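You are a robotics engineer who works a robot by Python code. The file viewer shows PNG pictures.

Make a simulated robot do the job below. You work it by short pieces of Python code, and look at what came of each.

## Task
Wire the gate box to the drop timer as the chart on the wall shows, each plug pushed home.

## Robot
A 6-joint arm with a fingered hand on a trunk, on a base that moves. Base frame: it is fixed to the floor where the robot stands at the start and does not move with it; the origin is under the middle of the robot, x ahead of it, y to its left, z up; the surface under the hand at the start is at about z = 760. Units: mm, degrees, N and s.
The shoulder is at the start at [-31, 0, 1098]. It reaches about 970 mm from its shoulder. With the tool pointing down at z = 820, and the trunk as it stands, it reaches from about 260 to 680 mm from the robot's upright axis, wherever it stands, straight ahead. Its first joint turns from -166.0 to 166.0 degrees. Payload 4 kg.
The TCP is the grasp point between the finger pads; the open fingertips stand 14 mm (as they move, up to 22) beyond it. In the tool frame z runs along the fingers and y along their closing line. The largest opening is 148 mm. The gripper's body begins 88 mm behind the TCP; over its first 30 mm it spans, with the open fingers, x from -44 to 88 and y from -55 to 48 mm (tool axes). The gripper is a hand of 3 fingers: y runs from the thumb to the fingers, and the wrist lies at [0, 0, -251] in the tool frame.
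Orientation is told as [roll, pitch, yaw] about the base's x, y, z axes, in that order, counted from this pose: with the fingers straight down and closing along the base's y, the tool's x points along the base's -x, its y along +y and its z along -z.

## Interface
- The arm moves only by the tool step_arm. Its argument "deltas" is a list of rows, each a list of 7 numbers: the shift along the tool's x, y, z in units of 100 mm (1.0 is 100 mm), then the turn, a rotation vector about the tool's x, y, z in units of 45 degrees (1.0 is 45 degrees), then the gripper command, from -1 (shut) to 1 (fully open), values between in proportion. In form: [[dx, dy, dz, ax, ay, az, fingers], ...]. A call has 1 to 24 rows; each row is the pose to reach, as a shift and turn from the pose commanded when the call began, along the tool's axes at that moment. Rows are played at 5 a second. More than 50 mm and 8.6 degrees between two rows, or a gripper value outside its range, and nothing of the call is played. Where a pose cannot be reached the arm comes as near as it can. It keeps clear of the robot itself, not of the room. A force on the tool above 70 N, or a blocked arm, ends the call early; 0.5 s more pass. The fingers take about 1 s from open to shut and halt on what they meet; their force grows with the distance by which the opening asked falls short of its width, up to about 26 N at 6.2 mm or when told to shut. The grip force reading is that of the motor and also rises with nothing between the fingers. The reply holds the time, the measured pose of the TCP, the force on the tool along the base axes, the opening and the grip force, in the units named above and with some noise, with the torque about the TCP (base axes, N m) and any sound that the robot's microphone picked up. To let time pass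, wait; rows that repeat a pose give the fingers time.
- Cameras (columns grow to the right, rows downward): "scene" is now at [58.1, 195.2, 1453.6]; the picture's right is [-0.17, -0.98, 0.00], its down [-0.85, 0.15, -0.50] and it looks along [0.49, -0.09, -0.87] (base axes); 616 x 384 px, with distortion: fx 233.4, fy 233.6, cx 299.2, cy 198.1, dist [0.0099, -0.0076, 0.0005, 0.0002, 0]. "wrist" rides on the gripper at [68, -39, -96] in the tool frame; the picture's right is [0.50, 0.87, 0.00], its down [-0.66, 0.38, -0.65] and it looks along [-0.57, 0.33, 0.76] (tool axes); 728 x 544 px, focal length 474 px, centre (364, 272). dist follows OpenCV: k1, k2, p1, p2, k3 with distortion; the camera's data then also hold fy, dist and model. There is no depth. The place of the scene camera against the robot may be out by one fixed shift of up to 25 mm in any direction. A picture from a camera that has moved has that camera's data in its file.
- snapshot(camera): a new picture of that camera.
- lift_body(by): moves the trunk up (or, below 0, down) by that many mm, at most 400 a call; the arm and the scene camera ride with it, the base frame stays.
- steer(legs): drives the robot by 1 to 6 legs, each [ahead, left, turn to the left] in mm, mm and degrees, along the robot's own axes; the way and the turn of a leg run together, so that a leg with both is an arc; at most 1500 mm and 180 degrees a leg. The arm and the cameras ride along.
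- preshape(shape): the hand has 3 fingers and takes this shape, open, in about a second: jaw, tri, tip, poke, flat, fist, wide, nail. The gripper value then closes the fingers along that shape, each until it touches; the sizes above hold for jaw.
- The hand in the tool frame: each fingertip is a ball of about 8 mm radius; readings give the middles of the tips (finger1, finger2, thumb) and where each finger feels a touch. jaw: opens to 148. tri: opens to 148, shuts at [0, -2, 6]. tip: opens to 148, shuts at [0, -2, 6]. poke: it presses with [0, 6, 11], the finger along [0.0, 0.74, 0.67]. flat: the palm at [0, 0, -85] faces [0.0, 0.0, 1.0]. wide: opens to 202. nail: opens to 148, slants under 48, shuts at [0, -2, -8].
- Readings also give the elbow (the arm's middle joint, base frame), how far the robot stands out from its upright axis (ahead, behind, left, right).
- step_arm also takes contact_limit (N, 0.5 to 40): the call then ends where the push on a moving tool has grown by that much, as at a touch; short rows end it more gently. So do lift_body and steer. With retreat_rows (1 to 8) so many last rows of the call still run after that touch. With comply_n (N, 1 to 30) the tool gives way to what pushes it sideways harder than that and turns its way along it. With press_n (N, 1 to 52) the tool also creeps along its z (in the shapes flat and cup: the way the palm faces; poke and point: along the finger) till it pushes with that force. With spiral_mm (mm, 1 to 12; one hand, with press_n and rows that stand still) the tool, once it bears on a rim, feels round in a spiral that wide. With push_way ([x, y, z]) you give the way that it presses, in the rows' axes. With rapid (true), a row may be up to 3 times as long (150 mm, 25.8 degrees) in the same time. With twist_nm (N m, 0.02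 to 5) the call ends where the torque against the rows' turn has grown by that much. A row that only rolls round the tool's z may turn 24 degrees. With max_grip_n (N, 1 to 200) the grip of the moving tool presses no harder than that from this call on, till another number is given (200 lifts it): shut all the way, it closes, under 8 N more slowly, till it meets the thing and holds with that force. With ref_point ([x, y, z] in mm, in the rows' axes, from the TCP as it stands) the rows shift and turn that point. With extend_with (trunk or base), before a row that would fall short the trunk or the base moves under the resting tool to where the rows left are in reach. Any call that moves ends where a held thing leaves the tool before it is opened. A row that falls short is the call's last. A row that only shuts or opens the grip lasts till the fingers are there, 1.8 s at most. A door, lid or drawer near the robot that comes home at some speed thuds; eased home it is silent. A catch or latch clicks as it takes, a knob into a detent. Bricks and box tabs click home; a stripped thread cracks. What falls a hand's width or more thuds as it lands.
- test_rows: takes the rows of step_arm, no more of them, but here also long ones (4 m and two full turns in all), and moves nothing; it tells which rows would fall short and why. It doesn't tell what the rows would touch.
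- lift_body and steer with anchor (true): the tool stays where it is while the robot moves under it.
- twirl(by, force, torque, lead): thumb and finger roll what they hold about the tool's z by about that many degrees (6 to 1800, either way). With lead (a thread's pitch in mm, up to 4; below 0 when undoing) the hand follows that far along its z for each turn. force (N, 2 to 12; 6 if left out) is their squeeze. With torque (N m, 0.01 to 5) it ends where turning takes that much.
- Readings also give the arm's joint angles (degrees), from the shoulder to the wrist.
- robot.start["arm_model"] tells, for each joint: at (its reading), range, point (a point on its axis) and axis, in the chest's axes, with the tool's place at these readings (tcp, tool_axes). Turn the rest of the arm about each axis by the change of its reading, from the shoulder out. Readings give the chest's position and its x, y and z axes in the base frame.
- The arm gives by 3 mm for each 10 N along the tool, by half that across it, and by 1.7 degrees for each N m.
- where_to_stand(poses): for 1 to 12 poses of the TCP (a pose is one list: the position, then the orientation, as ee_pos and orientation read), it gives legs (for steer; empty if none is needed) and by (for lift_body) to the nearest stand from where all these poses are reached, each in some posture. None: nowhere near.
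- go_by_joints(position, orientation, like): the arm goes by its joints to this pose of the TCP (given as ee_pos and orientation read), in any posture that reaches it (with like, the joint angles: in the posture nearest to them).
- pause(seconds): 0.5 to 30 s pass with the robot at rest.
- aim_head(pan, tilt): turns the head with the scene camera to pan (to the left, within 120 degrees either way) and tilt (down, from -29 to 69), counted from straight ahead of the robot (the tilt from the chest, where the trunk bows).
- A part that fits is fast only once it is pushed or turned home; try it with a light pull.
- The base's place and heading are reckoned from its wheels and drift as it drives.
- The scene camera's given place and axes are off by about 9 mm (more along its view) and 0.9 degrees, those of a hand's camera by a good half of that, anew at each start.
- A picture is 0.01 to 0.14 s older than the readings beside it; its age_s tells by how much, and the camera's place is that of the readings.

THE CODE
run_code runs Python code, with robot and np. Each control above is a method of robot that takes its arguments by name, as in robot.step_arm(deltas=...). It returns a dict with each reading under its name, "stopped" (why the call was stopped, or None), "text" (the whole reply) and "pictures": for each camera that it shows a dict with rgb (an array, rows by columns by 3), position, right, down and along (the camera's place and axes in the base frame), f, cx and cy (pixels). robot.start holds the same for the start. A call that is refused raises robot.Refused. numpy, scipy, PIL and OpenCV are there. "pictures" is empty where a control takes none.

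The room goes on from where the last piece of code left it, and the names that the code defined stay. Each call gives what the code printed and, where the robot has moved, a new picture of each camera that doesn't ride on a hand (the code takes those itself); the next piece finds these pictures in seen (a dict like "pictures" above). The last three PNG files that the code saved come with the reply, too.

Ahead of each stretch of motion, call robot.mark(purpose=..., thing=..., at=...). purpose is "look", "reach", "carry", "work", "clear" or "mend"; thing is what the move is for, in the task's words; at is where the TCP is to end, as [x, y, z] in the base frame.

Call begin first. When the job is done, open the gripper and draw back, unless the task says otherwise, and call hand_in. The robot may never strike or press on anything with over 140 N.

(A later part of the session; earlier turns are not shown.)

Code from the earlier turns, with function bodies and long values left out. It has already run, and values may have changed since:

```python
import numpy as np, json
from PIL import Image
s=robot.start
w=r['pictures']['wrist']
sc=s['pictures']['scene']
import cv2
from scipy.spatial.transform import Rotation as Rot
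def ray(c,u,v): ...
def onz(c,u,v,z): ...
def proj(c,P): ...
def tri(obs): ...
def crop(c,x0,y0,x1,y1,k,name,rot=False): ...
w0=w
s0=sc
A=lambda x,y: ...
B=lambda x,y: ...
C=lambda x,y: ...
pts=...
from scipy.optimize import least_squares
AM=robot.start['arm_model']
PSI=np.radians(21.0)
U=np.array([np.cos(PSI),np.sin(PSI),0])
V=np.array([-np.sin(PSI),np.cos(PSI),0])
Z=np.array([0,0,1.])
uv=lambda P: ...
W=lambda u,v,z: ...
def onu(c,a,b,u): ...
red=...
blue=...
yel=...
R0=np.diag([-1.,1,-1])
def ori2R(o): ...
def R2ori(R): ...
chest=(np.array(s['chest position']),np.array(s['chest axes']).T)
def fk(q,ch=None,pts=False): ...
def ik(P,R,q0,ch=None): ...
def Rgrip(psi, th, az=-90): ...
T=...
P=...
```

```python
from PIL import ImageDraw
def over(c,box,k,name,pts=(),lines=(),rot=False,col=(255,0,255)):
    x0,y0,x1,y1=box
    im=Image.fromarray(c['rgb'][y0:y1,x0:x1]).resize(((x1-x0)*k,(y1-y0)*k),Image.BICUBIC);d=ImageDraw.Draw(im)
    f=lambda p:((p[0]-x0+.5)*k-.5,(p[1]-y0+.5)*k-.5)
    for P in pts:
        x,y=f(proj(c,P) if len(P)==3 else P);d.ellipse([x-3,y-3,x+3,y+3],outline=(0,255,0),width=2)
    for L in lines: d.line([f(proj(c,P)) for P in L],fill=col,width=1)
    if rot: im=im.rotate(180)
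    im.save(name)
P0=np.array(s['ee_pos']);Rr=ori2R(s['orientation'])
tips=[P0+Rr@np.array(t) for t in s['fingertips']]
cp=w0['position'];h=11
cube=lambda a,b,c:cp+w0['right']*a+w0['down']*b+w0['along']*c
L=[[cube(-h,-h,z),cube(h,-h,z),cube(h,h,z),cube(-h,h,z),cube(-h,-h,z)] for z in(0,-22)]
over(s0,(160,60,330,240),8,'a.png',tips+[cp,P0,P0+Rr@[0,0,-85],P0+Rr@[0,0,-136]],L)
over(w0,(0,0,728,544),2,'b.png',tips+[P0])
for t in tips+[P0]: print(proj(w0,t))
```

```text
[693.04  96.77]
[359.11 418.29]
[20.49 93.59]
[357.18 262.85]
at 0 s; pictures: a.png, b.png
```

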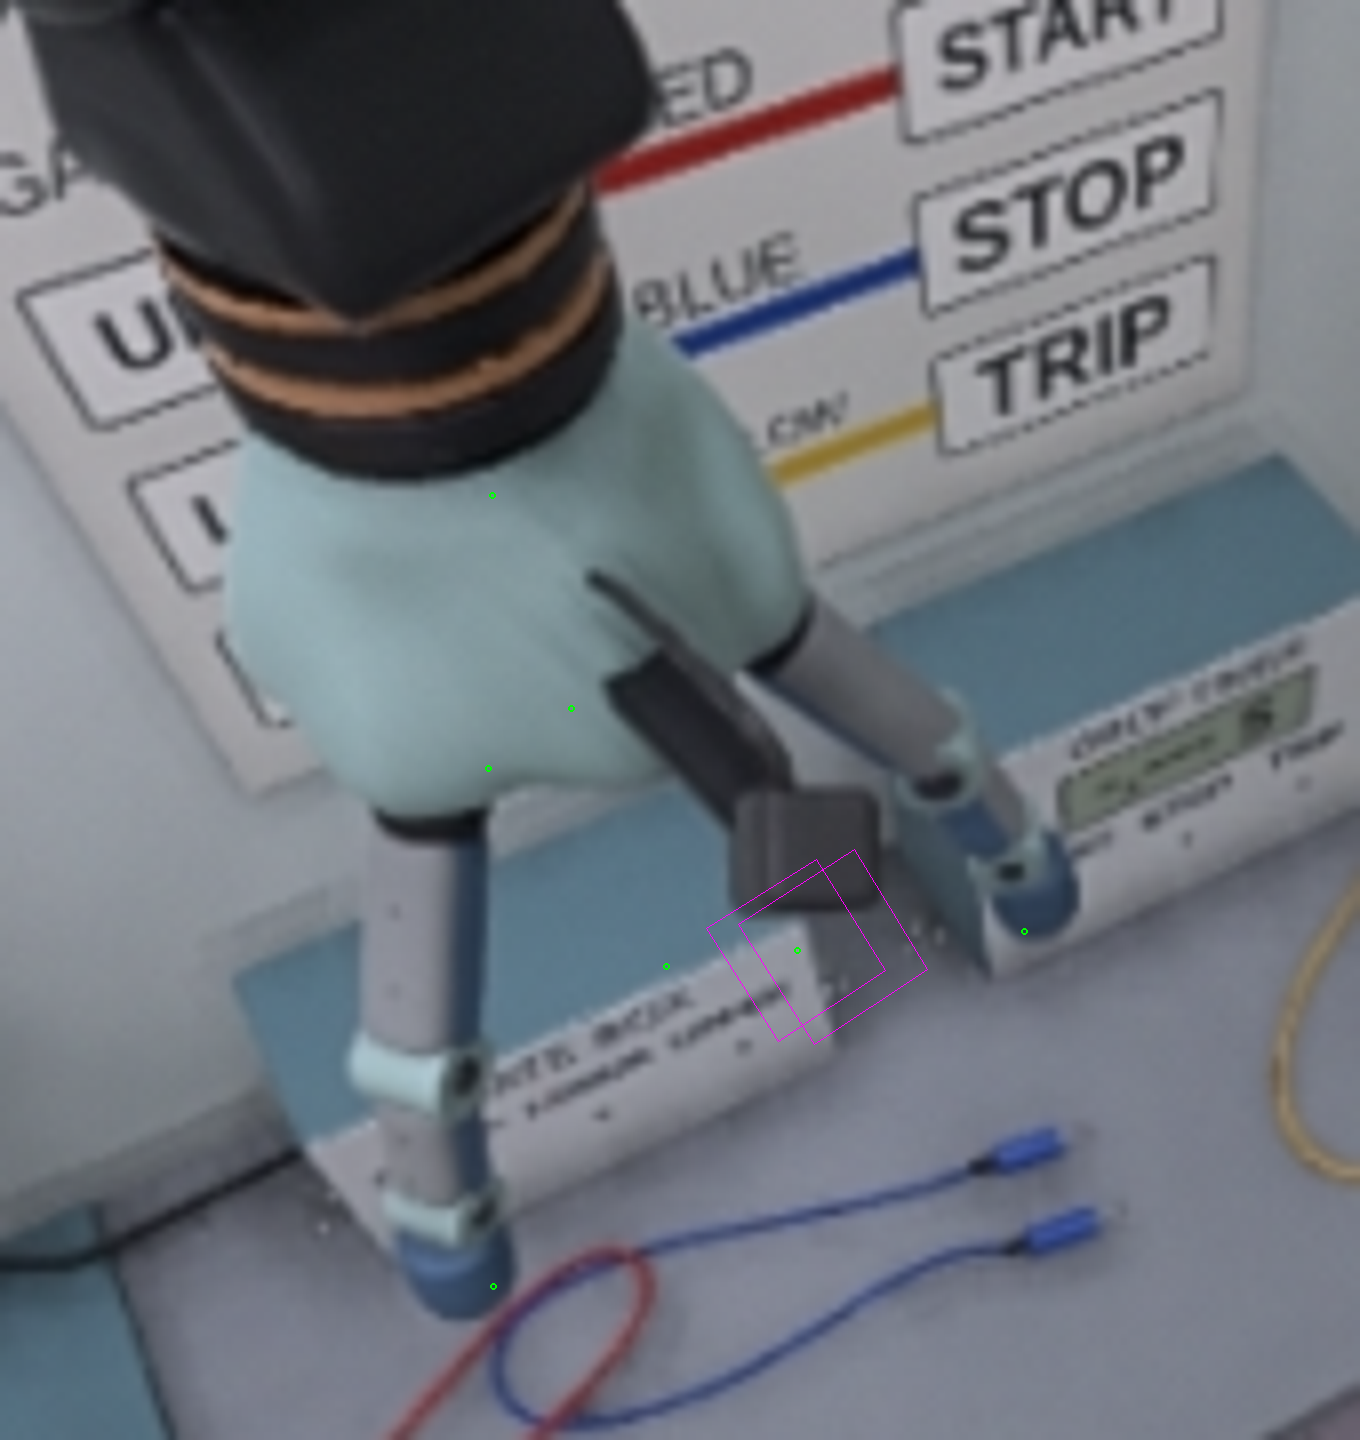

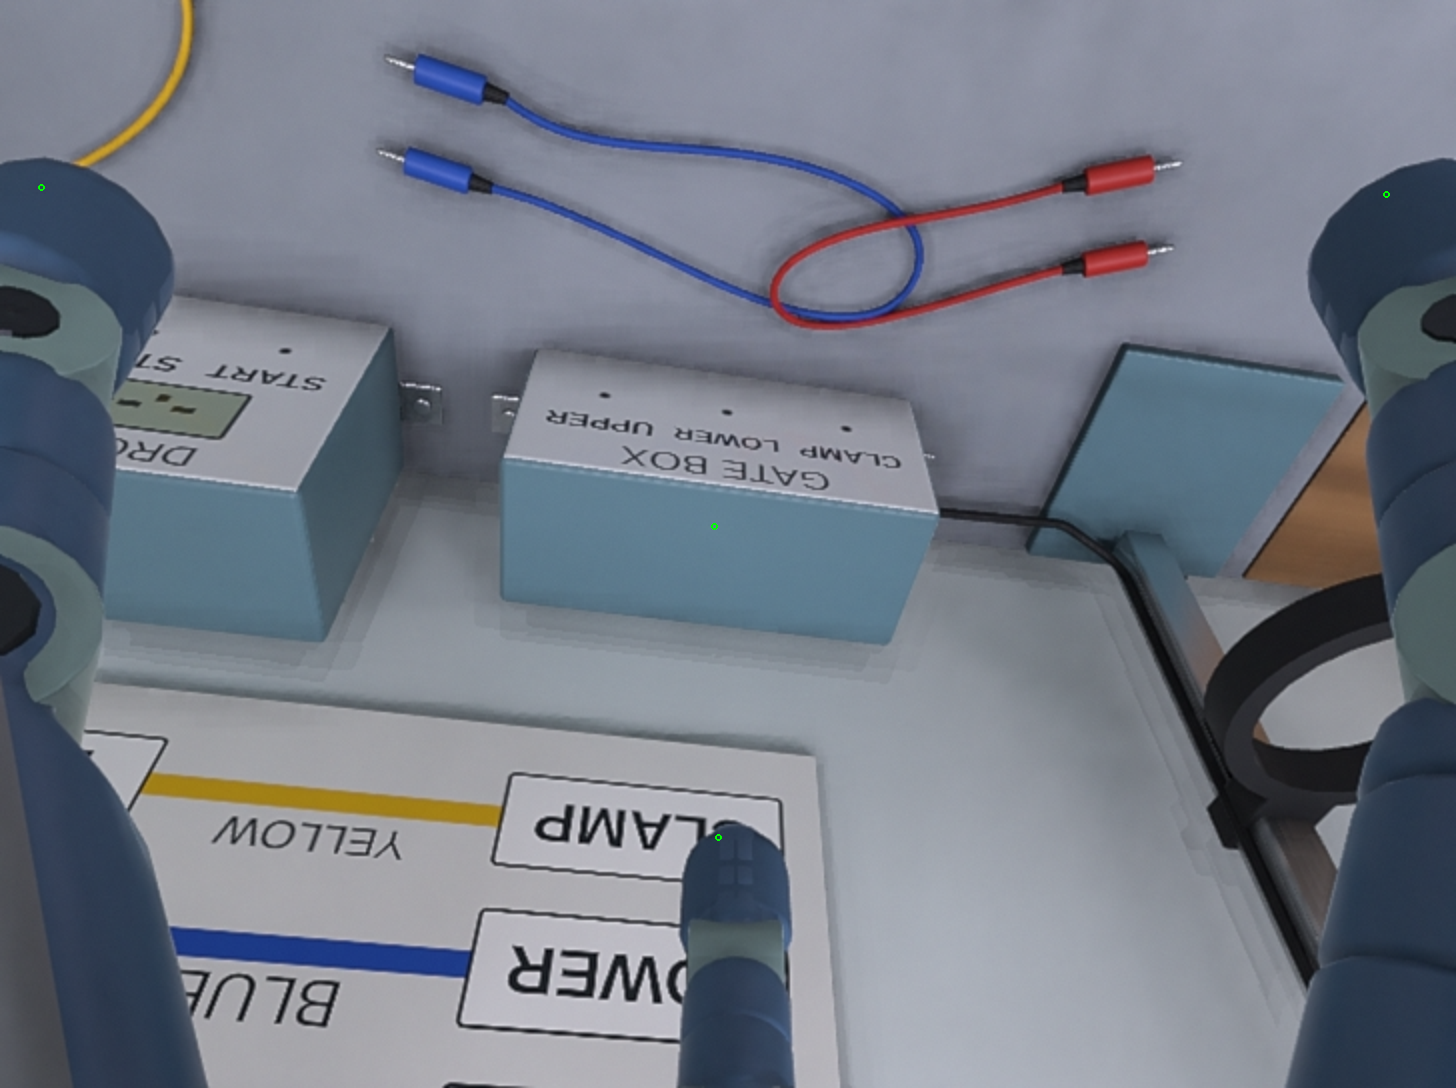

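```python
def seg(a,b,n=6): return [np.array(a,float)+(np.array(b,float)-np.array(a,float))*t for t in np.linspace(0,1,n)]
def hand_spheres(r):
    S=[]
    for a in(30,150,-90):
        e=np.array([np.cos(np.radians(a)),np.sin(np.radians(a)),0]);rk=(r+36)/2+max(4,18-(r-16)*.15)
        S+=[(p,11) for p in seg(e*r+[0,0,3],e*rk+[0,0,-38],4)+seg(e*rk+[0,0,-38],e*36+[0,0,-85],4)]
    S+=[(np.array([0,0,-112.]),52),(np.array([70,-40,-104.]),19),(np.array([0,0,-160.]),40),(np.array([0,0,-205.]),50),(np.array([0,0,-251.]),62)]
    return S
BOX={'gate':([562,55,760],[650,254,856]),'timer':([562,-222,760],[650,-19,896]),'wall':([652,-900,0],[700,900,2500]),'ring':([485,350,940],[650,460,975]),'post':([615,400,760],[650,440,1500])}
def clear(P,R,r=24,extra=()):
    out={}
    S=[(uv(P+R@p),rad) for p,rad in hand_spheres(r)]+[(uv(p),rad) for p,rad in extra]
    for n,(lo,hi) in BOX.items():
        out[n]=int(min(np.linalg.norm(np.maximum(np.maximum(np.array(lo)-p,p-np.array(hi)),0))-rad for p,rad in S))
    out['table']=int(min(p[2]-760-rad for p,rad in S))
    return out
Rh=Rgrip(-77.5,50,30);Ph=np.array([400,176,772+95.])
qh,_=ik(Ph,Rh,[-41,57,0,92,127,-68,40]);print(qh,R2ori(Rh))
q0=np.array(s['joint angles'])
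for t in np.linspace(0,1,13):
    q=q0+(qh-q0)*t;P,R,pp=fk(q,pts=True)
    print(round(t,2),uv(P),R[:,2],clear(P,R,82,[(p,60) for p in seg(pp[3],pp[5])]))
```

```text
[-42.61  45.21   0.    96.09 130.64 -73.73  34.2 ] [ 30.79  41.56 144.43]
0.0 [ 380.71  125.88 1103.22] [ 0.  0. -1.] {'gate': 253, 'timer': 265, 'wall': 179, 'ring': 235, 'post': 291, 'table': 329}
0.08 [ 417.55  187.9  1087.39] [ 0.01  0.23 -0.97] {'gate': 231, 'timer': 276, 'wall': 141, 'ring': 172, 'post': 234, 'table': 294}
0.17 [ 459.83  237.25 1080.87] [ 0.06  0.42 -0.9 ] {'gate': 218, 'timer': 287, 'wall': 103, 'ring': 130, 'post': 183, 'table': 274}
0.25 [ 506.53  268.94 1078.36] [ 0.15  0.56 -0.82] {'gate': 205, 'timer': 290, 'wall': 66, 'ring': 116, 'post': 110, 'table': 263}
0.33 [ 554.31  280.21 1074.29] [ 0.28  0.62 -0.73] {'gate': 180, 'timer': 277, 'wall': 36, 'ring': 72, 'post': 59, 'table': 258}
0.42 [ 597.99  270.89 1063.98] [ 0.43  0.61 -0.67] {'gate': 165, 'timer': 249, 'wall': 3, 'ring': 54, 'post': 75, 'table': 252}
0.5 [ 631.46  243.4  1044.7 ] [ 0.58  0.51 -0.63] {'gate': 143, 'timer': 209, 'wall': -11, 'ring': 49, 'post': 91, 'table': 239}
0.58 [ 648.83  202.42 1016.2 ] [ 0.69  0.35 -0.64] {'gate': 107, 'timer': 162, 'wall': -11, 'ring': 64, 'post': 112, 'table': 203}
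0.67 [645.67 154.23 980.77] [ 0.74  0.13 -0.66] {'gate': 69, 'timer': 117, 'wall': -11, 'ring': 104, 'post': 154, 'table': 165}
0.75 [620.07 105.84 942.75] [ 0.71 -0.11 -0.7 ] {'gate': 31, 'timer': 83, 'wall': -11, 'ring': 149, 'post': 191, 'table': 127}
0.83 [573.26  64.07 907.64] [ 0.59 -0.36 -0.72] {'gate': 21, 'timer': 58, 'wall': 15, 'ring': 125, 'post': 186, 'table': 95}
0.92 [509.69  34.54 880.93] [ 0.41 -0.58 -0.71] {'gate': -11, 'timer': 50, 'wall': 63, 'ring': 105, 'post': 181, 'table': 73}
1.0 [436.5   20.96 867.  ] [ 0.17 -0.75 -0.64] {'gate': 44, 'timer': 63, 'wall': 119, 'ring': 88, 'post': 179, 'table': 62}
at 0 s; pictures: none, as the robot has not moved
```

```python
Rm=Rgrip(10,38,30);Pm=W(455,45,905)
qm,_=ik(Pm,Rm,[-30,30,0,125,15,-25,55]);print(qm,R2ori(Rm))
for t in np.linspace(0,1,9):
    q=q0+(qm-q0)*t;P,R,pp=fk(q,pts=True)
    print(round(t,2),uv(P),R[:,2],clear(P,R,82,[(p,60) for p in seg(pp[3],pp[5])]))
q=qm
for t in np.linspace(0,1,9):
    R=Rgrip(10+(-77.5-10)*t,38+12*t,30);P=Pm+(Ph-Pm)*t
    q,e=ik(P,R,q);_,_,pp=fk(q,pts=True)
    print(q,clear(P,R,82-58*t,[(p,60) for p in seg(pp[3],pp[5])]))
def campose(P,R):
    r=np.array([.5,.866,0]);al=np.array([-.567,.327,.756]);d=np.cross(al,r)
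    return dict(position=P+R@np.array([68.,-39,-96]),right=R@r,down=R@d,along=R@al,f=474.4,cx=364,cy=272)
c=campose(Pm,Rm)
for n,v in dict(clamp=215,lower=154,upper=93,start=-59,stop=-120,trip=-181).items(): print(n,proj(c,W(562,v,794.5)))
print(proj(c,[401,171,766]),proj(c,[440,178,766]),proj(c,[665,-105,766]))
print(robot.where_to_stand(poses=[list(map(float,np.r_[P,R2ori(Rgrip(psi,50,30))])) for n,(P,psi) in T.items() if not n.endswith('_b')])['text'])
```

```text
[-32.24  18.11   0.   136.34  43.86 -25.11  33.68] [  21.34   32.22 -133.77]
0.0 [ 380.71  125.88 1103.22] [ 0.  0. -1.] {'gate': 253, 'timer': 265, 'wall': 179, 'ring': 235, 'post': 291, 'table': 329}
0.12 [ 396.07  152.92 1068.16] [ 0.01  0.13 -0.99] {'gate': 218, 'timer': 242, 'wall': 163, 'ring': 188, 'post': 277, 'table': 283}
0.25 [ 412.05  172.06 1037.7 ] [ 0.04  0.25 -0.97] {'gate': 185, 'timer': 217, 'wall': 152, 'ring': 140, 'post': 251, 'table': 244}
0.38 [ 428.6   180.93 1010.58] [ 0.11  0.33 -0.94] {'gate': 155, 'timer': 188, 'wall': 146, 'ring': 106, 'post': 215, 'table': 211}
0.5 [444.54 177.82 985.61] [ 0.19  0.38 -0.9 ] {'gate': 129, 'timer': 158, 'wall': 148, 'ring': 99, 'post': 195, 'table': 184}
0.62 [457.77 161.86 962.05] [ 0.3   0.38 -0.87] {'gate': 110, 'timer': 129, 'wall': 133, 'ring': 124, 'post': 201, 'table': 160}
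0.75 [465.63 133.3  939.96] [ 0.41  0.34 -0.85] {'gate': 104, 'timer': 111, 'wall': 112, 'ring': 165, 'post': 238, 'table': 139}
0.88 [465.41  93.5  920.34] [ 0.52  0.24 -0.82] {'gate': 101, 'timer': 114, 'wall': 107, 'ring': 182, 'post': 281, 'table': 121}
1.0 [455.  45. 905.] [ 0.61  0.11 -0.79] {'gate': 97, 'timer': 76, 'wall': 120, 'ring': 219, 'post': 313, 'table': 106}
[-32.24  18.11   0.   136.34  43.86 -25.11  33.68] {'gate': 97, 'timer': 76, 'wall': 120, 'ring': 219, 'post': 313, 'table': 106}
[-36.49  20.51   0.   135.01  59.58 -31.69  31.65] {'gate': 99, 'timer': 71, 'wall': 133, 'ring': 216, 'post': 308, 'table': 103}
[-40.13  23.42   0.   132.24  73.22 -37.83  31.23] {'gate': 89, 'timer': 73, 'wall': 146, 'ring': 216, 'post': 304, 'table': 100}
[-42.86  26.67   0.   128.18  85.54 -43.63  31.27] {'gate': 82, 'timer': 78, 'wall': 159, 'ring': 210, 'post': 302, 'table': 97}
[-44.57  30.15   0.   123.06  96.71 -49.33  31.44] {'gate': 78, 'timer': 87, 'wall': 155, 'ring': 179, 'post': 289, 'table': 94}
[-45.29  33.79   0.   117.1  106.72 -55.13  31.71] {'gate': 77, 'timer': 96, 'wall': 144, 'ring': 149, 'post': 258, 'table': 91}
[-45.12  37.53   0.   110.5  115.63 -61.13  32.21] {'gate': 79, 'timer': 100, 'wall': 135, 'ring': 121, 'post': 228, 'table': 89}
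[-44.18  41.35   0.   103.45 123.55 -67.35  33.01] {'gate': 74, 'timer': 98, 'wall': 126, 'ring': 99, 'post': 201, 'table': 87}
[-42.61  45.21   0.    96.09 130.64 -73.73  34.2 ] {'gate': 69, 'timer': 98, 'wall': 119, 'ring': 88, 'post': 179, 'table': 84}
clamp [ -41.07 -545.47]
lower [ 166.83 -262.87]
upper [296.67 -86.38]
start [475.71 156.98]
stop [519.11 215.98]
trip [553.67 262.95]
[236.19 248.5 ] [289.76 198.1 ] [600.24 318.98]
legs: []
by: -100.0
at 0 s; pictures: scene
```

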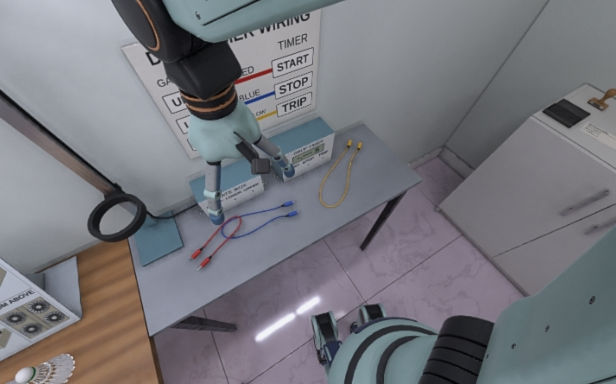

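```python
for n,(P,psi) in T.items():
    r=robot.where_to_stand(poses=[list(map(float,np.r_[P,R2ori(Rgrip(psi,50,30))]))]);print(n,r.get('legs'),r.get('by'))
for P,R in((Pm,Rm),(Ph,Rh)):
    r=robot.where_to_stand(poses=[list(map(float,np.r_[P,R2ori(R)]))]);print(r.get('legs'),r.get('by'))
def rows_to(poses,Pc,Rc,g):
    g=np.broadcast_to(g,len(poses))
    return [[float(x) for x in np.r_[Rc.T@(P-Pc)/100,np.degrees(Rot.from_matrix(Rc.T@R).as_rotvec())/45,gg]] for (P,R),gg in zip(poses,g)]
for n in T:
    P,psi=T[n]
    r=robot.test_rows(deltas=rows_to([(np.array(P,float),Rgrip(psi,50,30))],P0,Rr,0));print(n,r['text'])
```

```text
bF [] -100.0
bN [] 0.0
rF [[75.0, 0.0, 0.0]] 0.0
rN [] 0.0
y1 [] 0.0
y2 [] 0.0
clamp [] 0.0
clamp_b [] 0.0
lower [] 0.0
lower_b [] 0.0
upper [] 0.0
upper_b [] 0.0
start [] 0.0
start_b [] 0.0
stop [] 0.0
stop_b [] 0.0
trip [] 0.0
trip_b [] 0.0
[] 0.0
[] 0.0
bF every row is in reach
fingertips at the last pose, as now bent (base frame): [[450.0, 122.0, 831.0], [365.0, 186.0, 737.0], [505.0, 213.0, 737.0]]
bN every row is in reach
fingertips at the last pose, as now bent (base frame): [[412.0, 115.0, 831.0], [326.0, 177.0, 737.0], [465.0, 208.0, 737.0]]
rF every row is in reach
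fingertips at the last pose, as now bent (base frame): [[279.0, 514.0, 831.0], [384.0, 503.0, 737.0], [279.0, 408.0, 737.0]]
rN every row is in reach
fingertips at the last pose, as now bent (base frame): [[249.0, 487.0, 831.0], [354.0, 476.0, 737.0], [249.0, 381.0, 737.0]]
y1 would fall short: row 1 (row 1: joint 4 at its end (1 is at the shoulder); short by 219.0 mm and 65.0 degrees; another posture of the arm reaches the last pose; with extend_with the robot looks for a place from which the rows are in reach)
fingertips at the last pose, as now bent (base frame): [[718.0, -127.0, 831.0], [615.0, -152.0, 737.0], [681.0, -27.0, 737.0]]
y2 would fall short: row 1 (row 1: joint 4 at its end (1 is at the shoulder); short by 222.0 mm and 66.0 degrees; another posture of the arm reaches the last pose; with extend_with the robot looks for a place from which the rows are in reach)
fingertips at the last pose, as now bent (base frame): [[696.0, -163.0, 831.0], [592.0, -185.0, 737.0], [663.0, -62.0, 737.0]]
clamp would fall short: row 1 (row 1: the arm can't take that pose from this posture; short by 156.0 mm and 60.0 degrees; another posture of the arm reaches the last pose; with extend_with the robot looks for a place from which the rows are in reach)
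fingertips at the last pose, as now bent (base frame): [[480.0, 413.0, 864.0], [432.0, 319.0, 770.0], [381.0, 451.0, 770.0]]
clamp_b would fall short: row 1 (row 1: the arm can't take that pose from this posture; short by 148.0 mm and 63.0 degrees; another posture of the arm reaches the last pose; with extend_with the robot looks for a place from which the rows are in reach)
fingertips at the last pose, as now bent (base frame): [[424.0, 392.0, 874.0], [376.0, 297.0, 780.0], [325.0, 430.0, 780.0]]
lower would fall short: row 1 (row 1: joint 4 at its end (1 is at the shoulder); short by 106.0 mm and 43.0 degrees; another posture of the arm reaches the last pose; with extend_with the robot looks for a place from which the rows are in reach)
fingertips at the last pose, as now bent (base frame): [[502.0, 358.0, 864.0], [453.0, 263.0, 770.0], [402.0, 396.0, 770.0]]
lower_b would fall short: row 1 (row 1: joint 4 at its end (1 is at the shoulder); short by 108.0 mm and 47.0 degrees; another posture of the arm reaches the last pose; with extend_with the robot looks for a place from which the rows are in reach)
fingertips at the last pose, as now bent (base frame): [[446.0, 337.0, 874.0], [397.0, 242.0, 780.0], [346.0, 375.0, 780.0]]
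upper would fall short: row 1 (row 1: joint 4 at its end (1 is at the shoulder); short by 90.0 mm and 36.0 degrees; another posture of the arm reaches the last pose; with extend_with the robot looks for a place from which the rows are in reach)
fingertips at the last pose, as now bent (base frame): [[523.0, 303.0, 864.0], [474.0, 208.0, 770.0], [423.0, 341.0, 770.0]]
upper_b would fall short: row 1 (row 1: joint 4 at its end (1 is at the shoulder); short by 88.0 mm and 39.0 degrees; another posture of the arm reaches the last pose; with extend_with the robot looks for a place from which the rows are in reach)
fingertips at the last pose, as now bent (base frame): [[467.0, 281.0, 874.0], [418.0, 187.0, 780.0], [367.0, 319.0, 780.0]]
start would fall short: row 1 (row 1: joint 4 at its end (1 is at the shoulder); short by 15.0 mm and 6.0 degrees; another posture of the arm reaches the last pose; with extend_with the robot looks for a place from which the rows are in reach)
fingertips at the last pose, as now bent (base frame): [[577.0, 160.0, 864.0], [529.0, 66.0, 770.0], [478.0, 198.0, 770.0]]
start_b would fall short: row 1 (row 1: joint 4 at its end (1 is at the shoulder); short by 13.0 mm and 5.0 degrees; another posture of the arm reaches the last pose; with extend_with the robot looks for a place from which the rows are in reach)
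fingertips at the last pose, as now bent (base frame): [[521.0, 139.0, 874.0], [473.0, 44.0, 780.0], [422.0, 177.0, 780.0]]
stop every row is in reach
fingertips at the last pose, as now bent (base frame): [[599.0, 104.0, 864.0], [551.0, 10.0, 770.0], [500.0, 142.0, 770.0]]
stop_b every row is in reach
fingertips at the last pose, as now bent (base frame): [[543.0, 83.0, 874.0], [495.0, -12.0, 780.0], [444.0, 121.0, 780.0]]
trip every row is in reach
fingertips at the last pose, as now bent (base frame): [[620.0, 48.0, 864.0], [572.0, -47.0, 770.0], [521.0, 86.0, 770.0]]
trip_b every row is in reach
fingertips at the last pose, as now bent (base frame): [[564.0, 27.0, 874.0], [516.0, -68.0, 780.0], [465.0, 65.0, 780.0]]
at 0 s; pictures: scene
```

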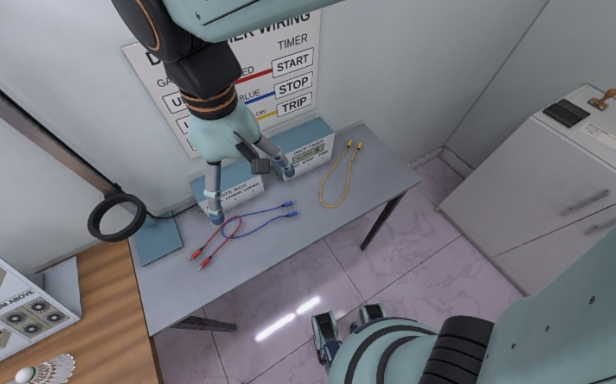

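```python
LOG=[];PICS={}
cur={'P':P0.copy(),'R':Rr.copy(),'g':1.0}
def show(r):
    print('t',r['time'],'stop',r['stopped'],'| uvz',uv(np.array(r['ee_pos'])),'ori',r['orientation'],'F',uv(np.array(r['contact_force'])),'M',uv(np.array(r['moment'])),'gap',r['finger_gap'],'ff',r['finger_force'])
    print('   tips',r['fingertips'],'q',r['joint angles'],'chest',r['chest position'])
    known={'time','ee_pos','orientation','contact_force','moment','finger_gap','finger_force','shape','fingertips','joint angles','elbow','trunk travel left (down, up)','robot x, y, heading','stands out','chest position','chest axes','head pan, tilt'}
    for l in r['text'].split('\n'):
        if l.split(':')[0] not in known: print('   >>',l)
def note(r):
    global last,chest
    last=r;LOG.append({k:v for k,v in r.items() if k!='pictures'});chest=(np.array(r['chest position']),np.array(r['chest axes']).T);show(r)
def snap(name,save=True,cam='wrist'):
    c=robot.snapshot(camera=cam)['pictures'][cam];c=dict(c);c['ee']=(np.array(last['ee_pos']),ori2R(last['orientation']));c['tips']=np.array(last['fingertips']);PICS[name]=c
    if save: Image.fromarray(c['rgb']).resize((1456,1088) if cam=='wrist' else (1848,1152),Image.BICUBIC).save(name+'.png')
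    return c
last=s;w0=dict(w0);w0['ee']=(P0,Rr);PICS['w0']=w0
robot.mark(purpose='reach',thing='blue lead, near plug',at=[400,178,772])
r=robot.go_by_joints(position=[float(x) for x in Pm],orientation=[float(x) for x in R2ori(Rm)],like=[float(x) for x in qm])
note(r);cur.update(P=Pm.copy(),R=Rm.copy())
print(list(r['pictures']))
w1=snap('w1')
```

```text
t 2.4 stop None | uvz [454.4   43.87 904.7 ] ori [21.2, 32.1, -133.8] F [ 0.14  0.37 -0.4 ] M [-0.02  0.02 -0.02] gap 148.0 ff 0.0
   tips [[70.9, 41.0, 5.7], [-70.9, 40.9, 6.0], [0.4, -81.8, 5.9]] q [-32.2, 18.0, 0.0, 136.6, 43.6, -25.1, 34.0] chest [-61.3, -0.8, 1103.0]
[]
at 2 s; pictures: scene, w1.png
```

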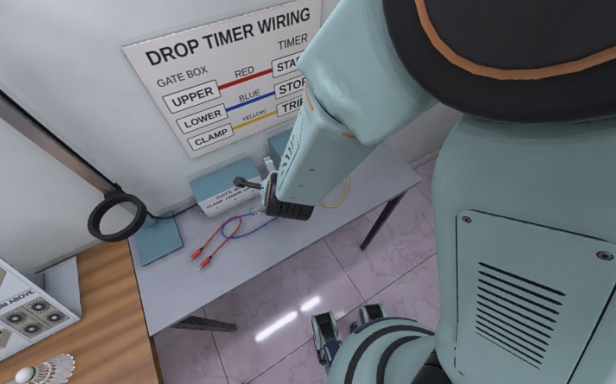

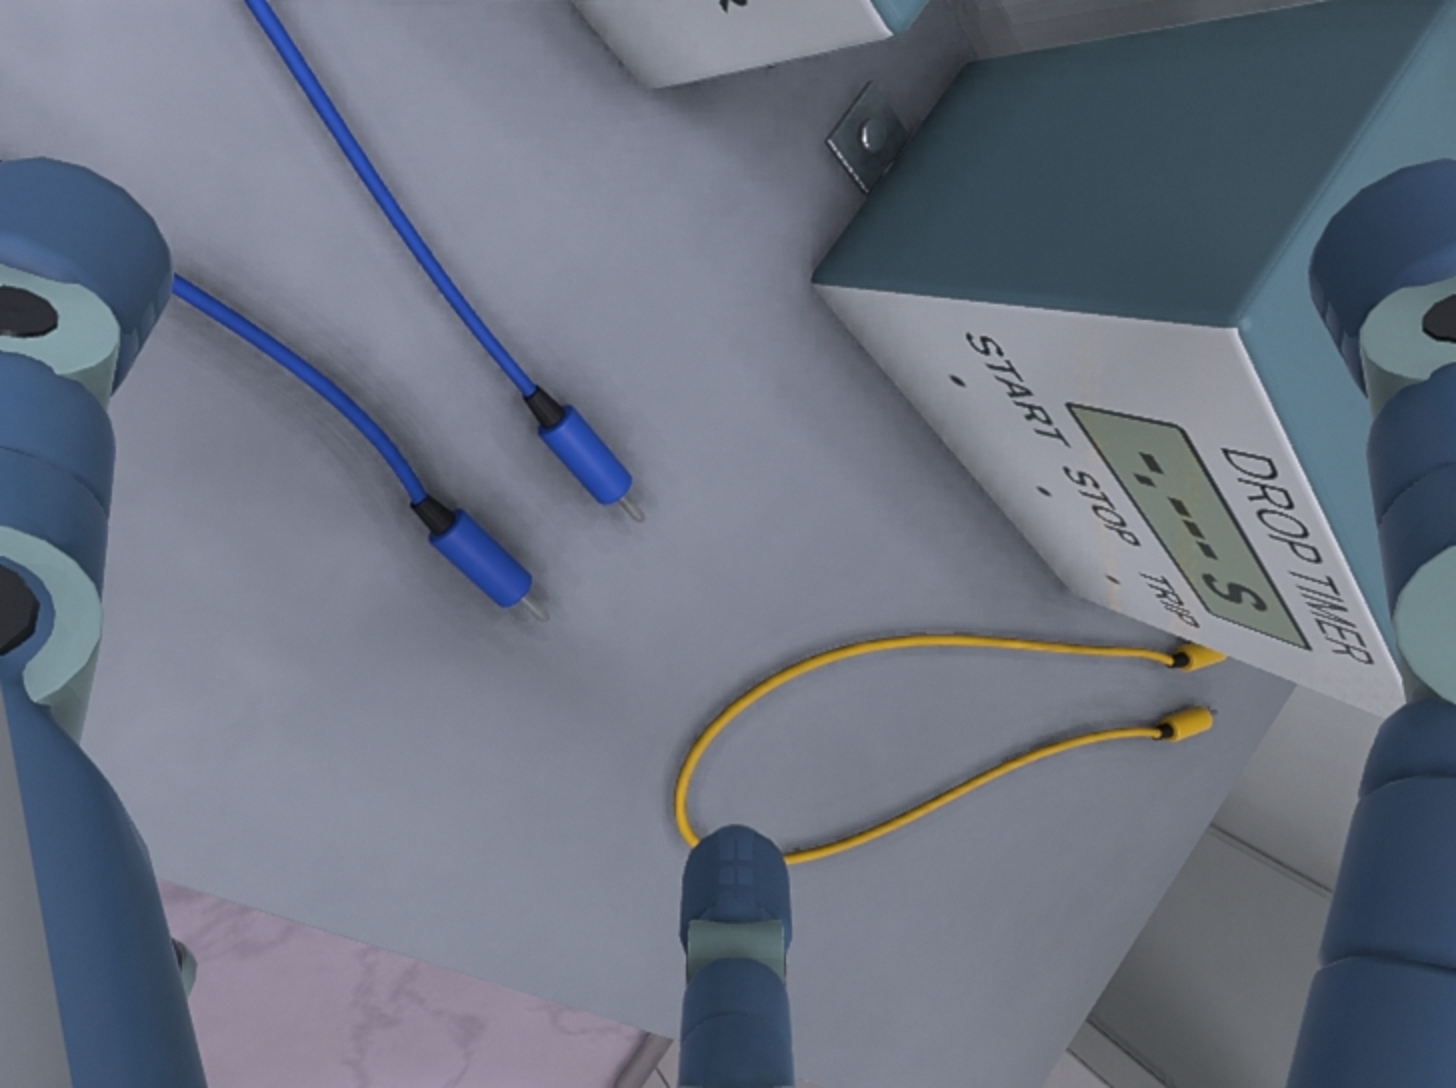

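```python
D=lambda x,y:((x+.5)/2-.5,(y+.5)/2-.5)
for k,(a,b) in {'bNrel':(A(415,198),D(420,502)),'bFrel':(A(385,378),D(533,393)),'bN':(A(300,160),D(481,559)),'bF':(A(274,340),D(587,456)),'start':(C(713,377),D(957,381)),'tTL':(C(740,725),D(1235,331)),'gTR':(A(410,915),D(890,35)),'gBR':(A(475,700),D(655,87))}.items():
    P,e=tri([(w0,*a),(w1,*b)]);print(k,uv(P),e)
from scipy.spatial.transform import Slerp
gv=lambda gap:gap/74.-1
def move(poses,g=None,**kw):
    g=cur['g'] if g is None else g
    rows=rows_to(poses,cur['P'],cur['R'],g)
    r=robot.step_arm(deltas=rows,**kw);note(r)
    if r['stopped'] is None and not any(k in kw for k in('press_n','comply_n')): cur.update(P=np.array(poses[-1][0],float),R=poses[-1][1])
    else: cur.update(P=np.array(r['ee_pos']),R=ori2R(r['orientation']))
    cur['g']=rows[-1][6]
    return r
def ease(n):
    t=np.linspace(0,1,n+1)[1:];return .55*t+.45*(.5-.5*np.cos(np.pi*t))
def path(P1,R1,n,via=None):
    sl=Slerp([0,1],Rot.from_matrix([cur['R'],R1]));out=[]
    for t in ease(n):
        t=min(t,1.)
        P=cur['P']+(P1-cur['P'])*t if via is None else (1-t)**2*cur['P']+2*t*(1-t)*via+t*t*P1
        out.append((P,sl(t).as_matrix()))
    return out
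def check(poses,r=24):
    q=np.array(last['joint angles']);m={};pp=(cur['P'],cur['R']);st=[0,0];Q=[]
    for P,R in poses:
        q,e=ik(P,R,q);_,_,J=fk(q,pts=True);Q.append(q)
        for k,v in clear(P,R,r,[(p,60) for p in seg(J[3],J[5])]).items(): m[k]=min(m.get(k,999),v)
        st=[max(st[0],np.linalg.norm(P-pp[0])),max(st[1],np.degrees(Rot.from_matrix(pp[1].T@R).magnitude()))];pp=(P,R)
    print('clear',m,'step',np.round(st,1),'q min',np.min(Q,0),'max',np.max(Q,0))
Rh=Rgrip(-77.5,50,30);Ph=np.array([400,176,830.])
ps=path(Ph,Rh,14,via=np.array([402,185,890.]));check(ps)
r=move(ps,g=np.linspace(1,gv(34),15)[1:])
print(list(r['pictures']))
w2=snap('w2')
```

```text
bNrel [428.18  45.07 805.56] [1.9, 1.9]
bFrel [460.77  41.66 813.63] [1.0, 1.0]
bN [425.22  23.44 802.21] [0.9, 0.9]
bF [458.55  18.96 807.19] [0.1, 0.1]
start [532.44 -40.67 833.42] [3.7, 3.7]
tTL [537.05 -10.53 915.37] [5.7, 5.7]
gTR [522.75  63.83 899.2 ] [5.1, 5.1]
gBR [515.4   66.2  838.74] [0.6, 0.6]
clear {'gate': 67, 'timer': 82, 'wall': 119, 'ring': 79, 'post': 179, 'table': 47} step [8.  7.9] q min [-44.98  18.86   0.    94.65  50.87 -71.56  27.94] max [-33.92  49.72   0.   135.95 129.63 -27.52  36.48]
t 5.7 stop None | uvz [435.9   21.62 830.4 ] ori [30.9, 41.5, 144.6] F [-0.41  0.05  0.1 ] M [0.04 0.   0.01] gap 35.4 ff 0.0
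   tips [[19.4, 10.9, 4.4], [-18.6, 10.8, 4.0], [-0.1, -22.9, 5.1]] q [-42.2, 49.6, 0.0, 95.1, 129.6, -71.4, 36.6] chest [-61.3, -0.9, 1103.0]
   >> joints allow a turn about the tool's z of: [130.0, -210.0]
[]
at 6 s; pictures: scene, w2.png
```

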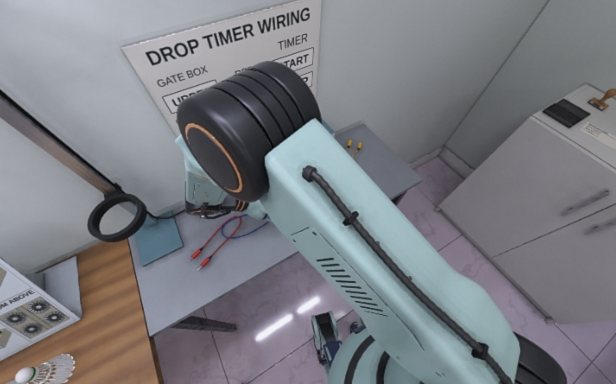

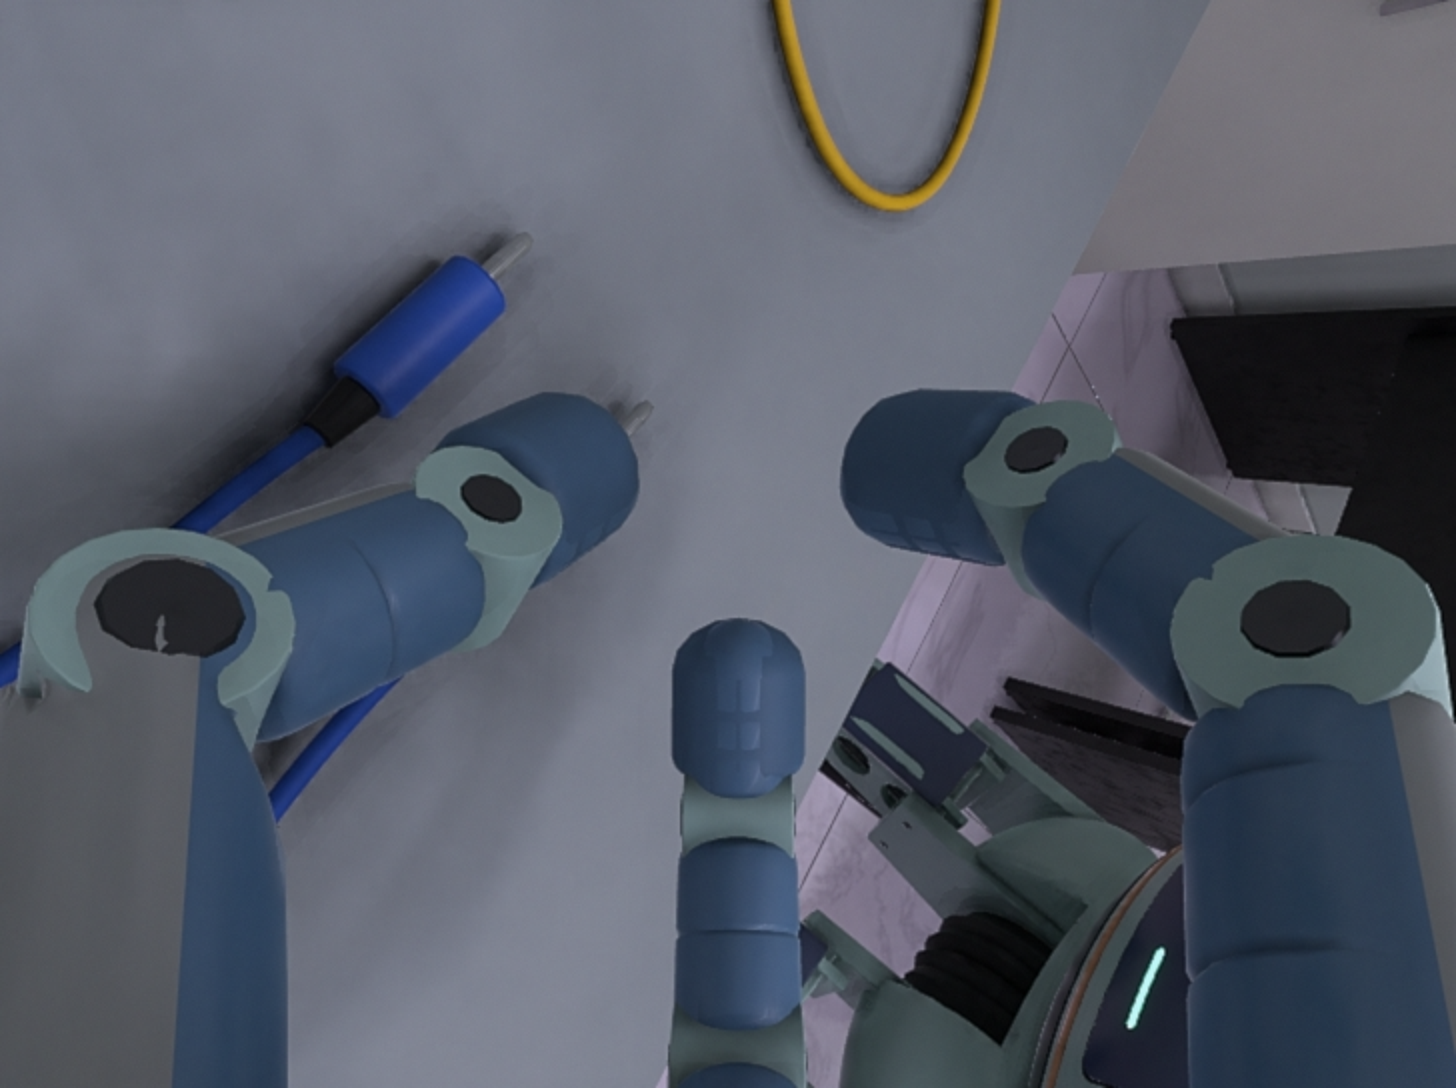

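```python
crop(w2,130,100,350,250,8,'a.png')
crop(w1,190,180,340,320,10,'b.png')
crop(w0,180,15,270,110,14,'c.png')
for k,o in {'bFrel':[(w0,*A(385,378)),(w1,*D(533,393)),(w2,*D(316,435))],'bFtip':[(w0,*A(155,302)),(w1,*D(641,519)),(w2,*D(529,236))],'bNtip':[(w0,*A(172,120)),(w1,*D(546,618)),(w2,*D(651,403))]}.items():
    P,e=tri(o);print(k,uv(P),e, uv(tri(o[1:])[0]),uv(tri(o[::2])[0]))
for c in(w0,w1,w2):
    P,R=c['ee'];print(R.T@(c['position']-P),(R.T@c['right']*1000),(R.T@c['along']*1000),c['f'])
```

```text
bFrel [468.76  35.36 788.68] [2.8, 6.4, 4.0] [467.3   31.83 780.32] [471.53  36.97 785.41]
bFtip [460.73 -11.2  785.89] [2.0, 5.9, 4.4] [458.16 -18.02 773.88] [463.34 -10.14 783.15]
bNtip [424.9   -6.05 784.31] [2.0, 5.8, 4.1] [420.78 -11.69 774.55] [427.2   -4.89 781.63]
[ 68.7 -37.5 -94.1] [500.9 865.5   2.1] [-566.9  326.2  756.4] 474.4
[ 67.89 -41.2  -95.15] [497.67 867.36  -3.46] [-565.42  327.43  756.96] 474.4
[ 67.46 -40.35 -94.79] [500.67 865.6   -0.03] [-565.98  327.42  756.71] 474.4
at 6 s; pictures: a.png, b.png, c.png
```

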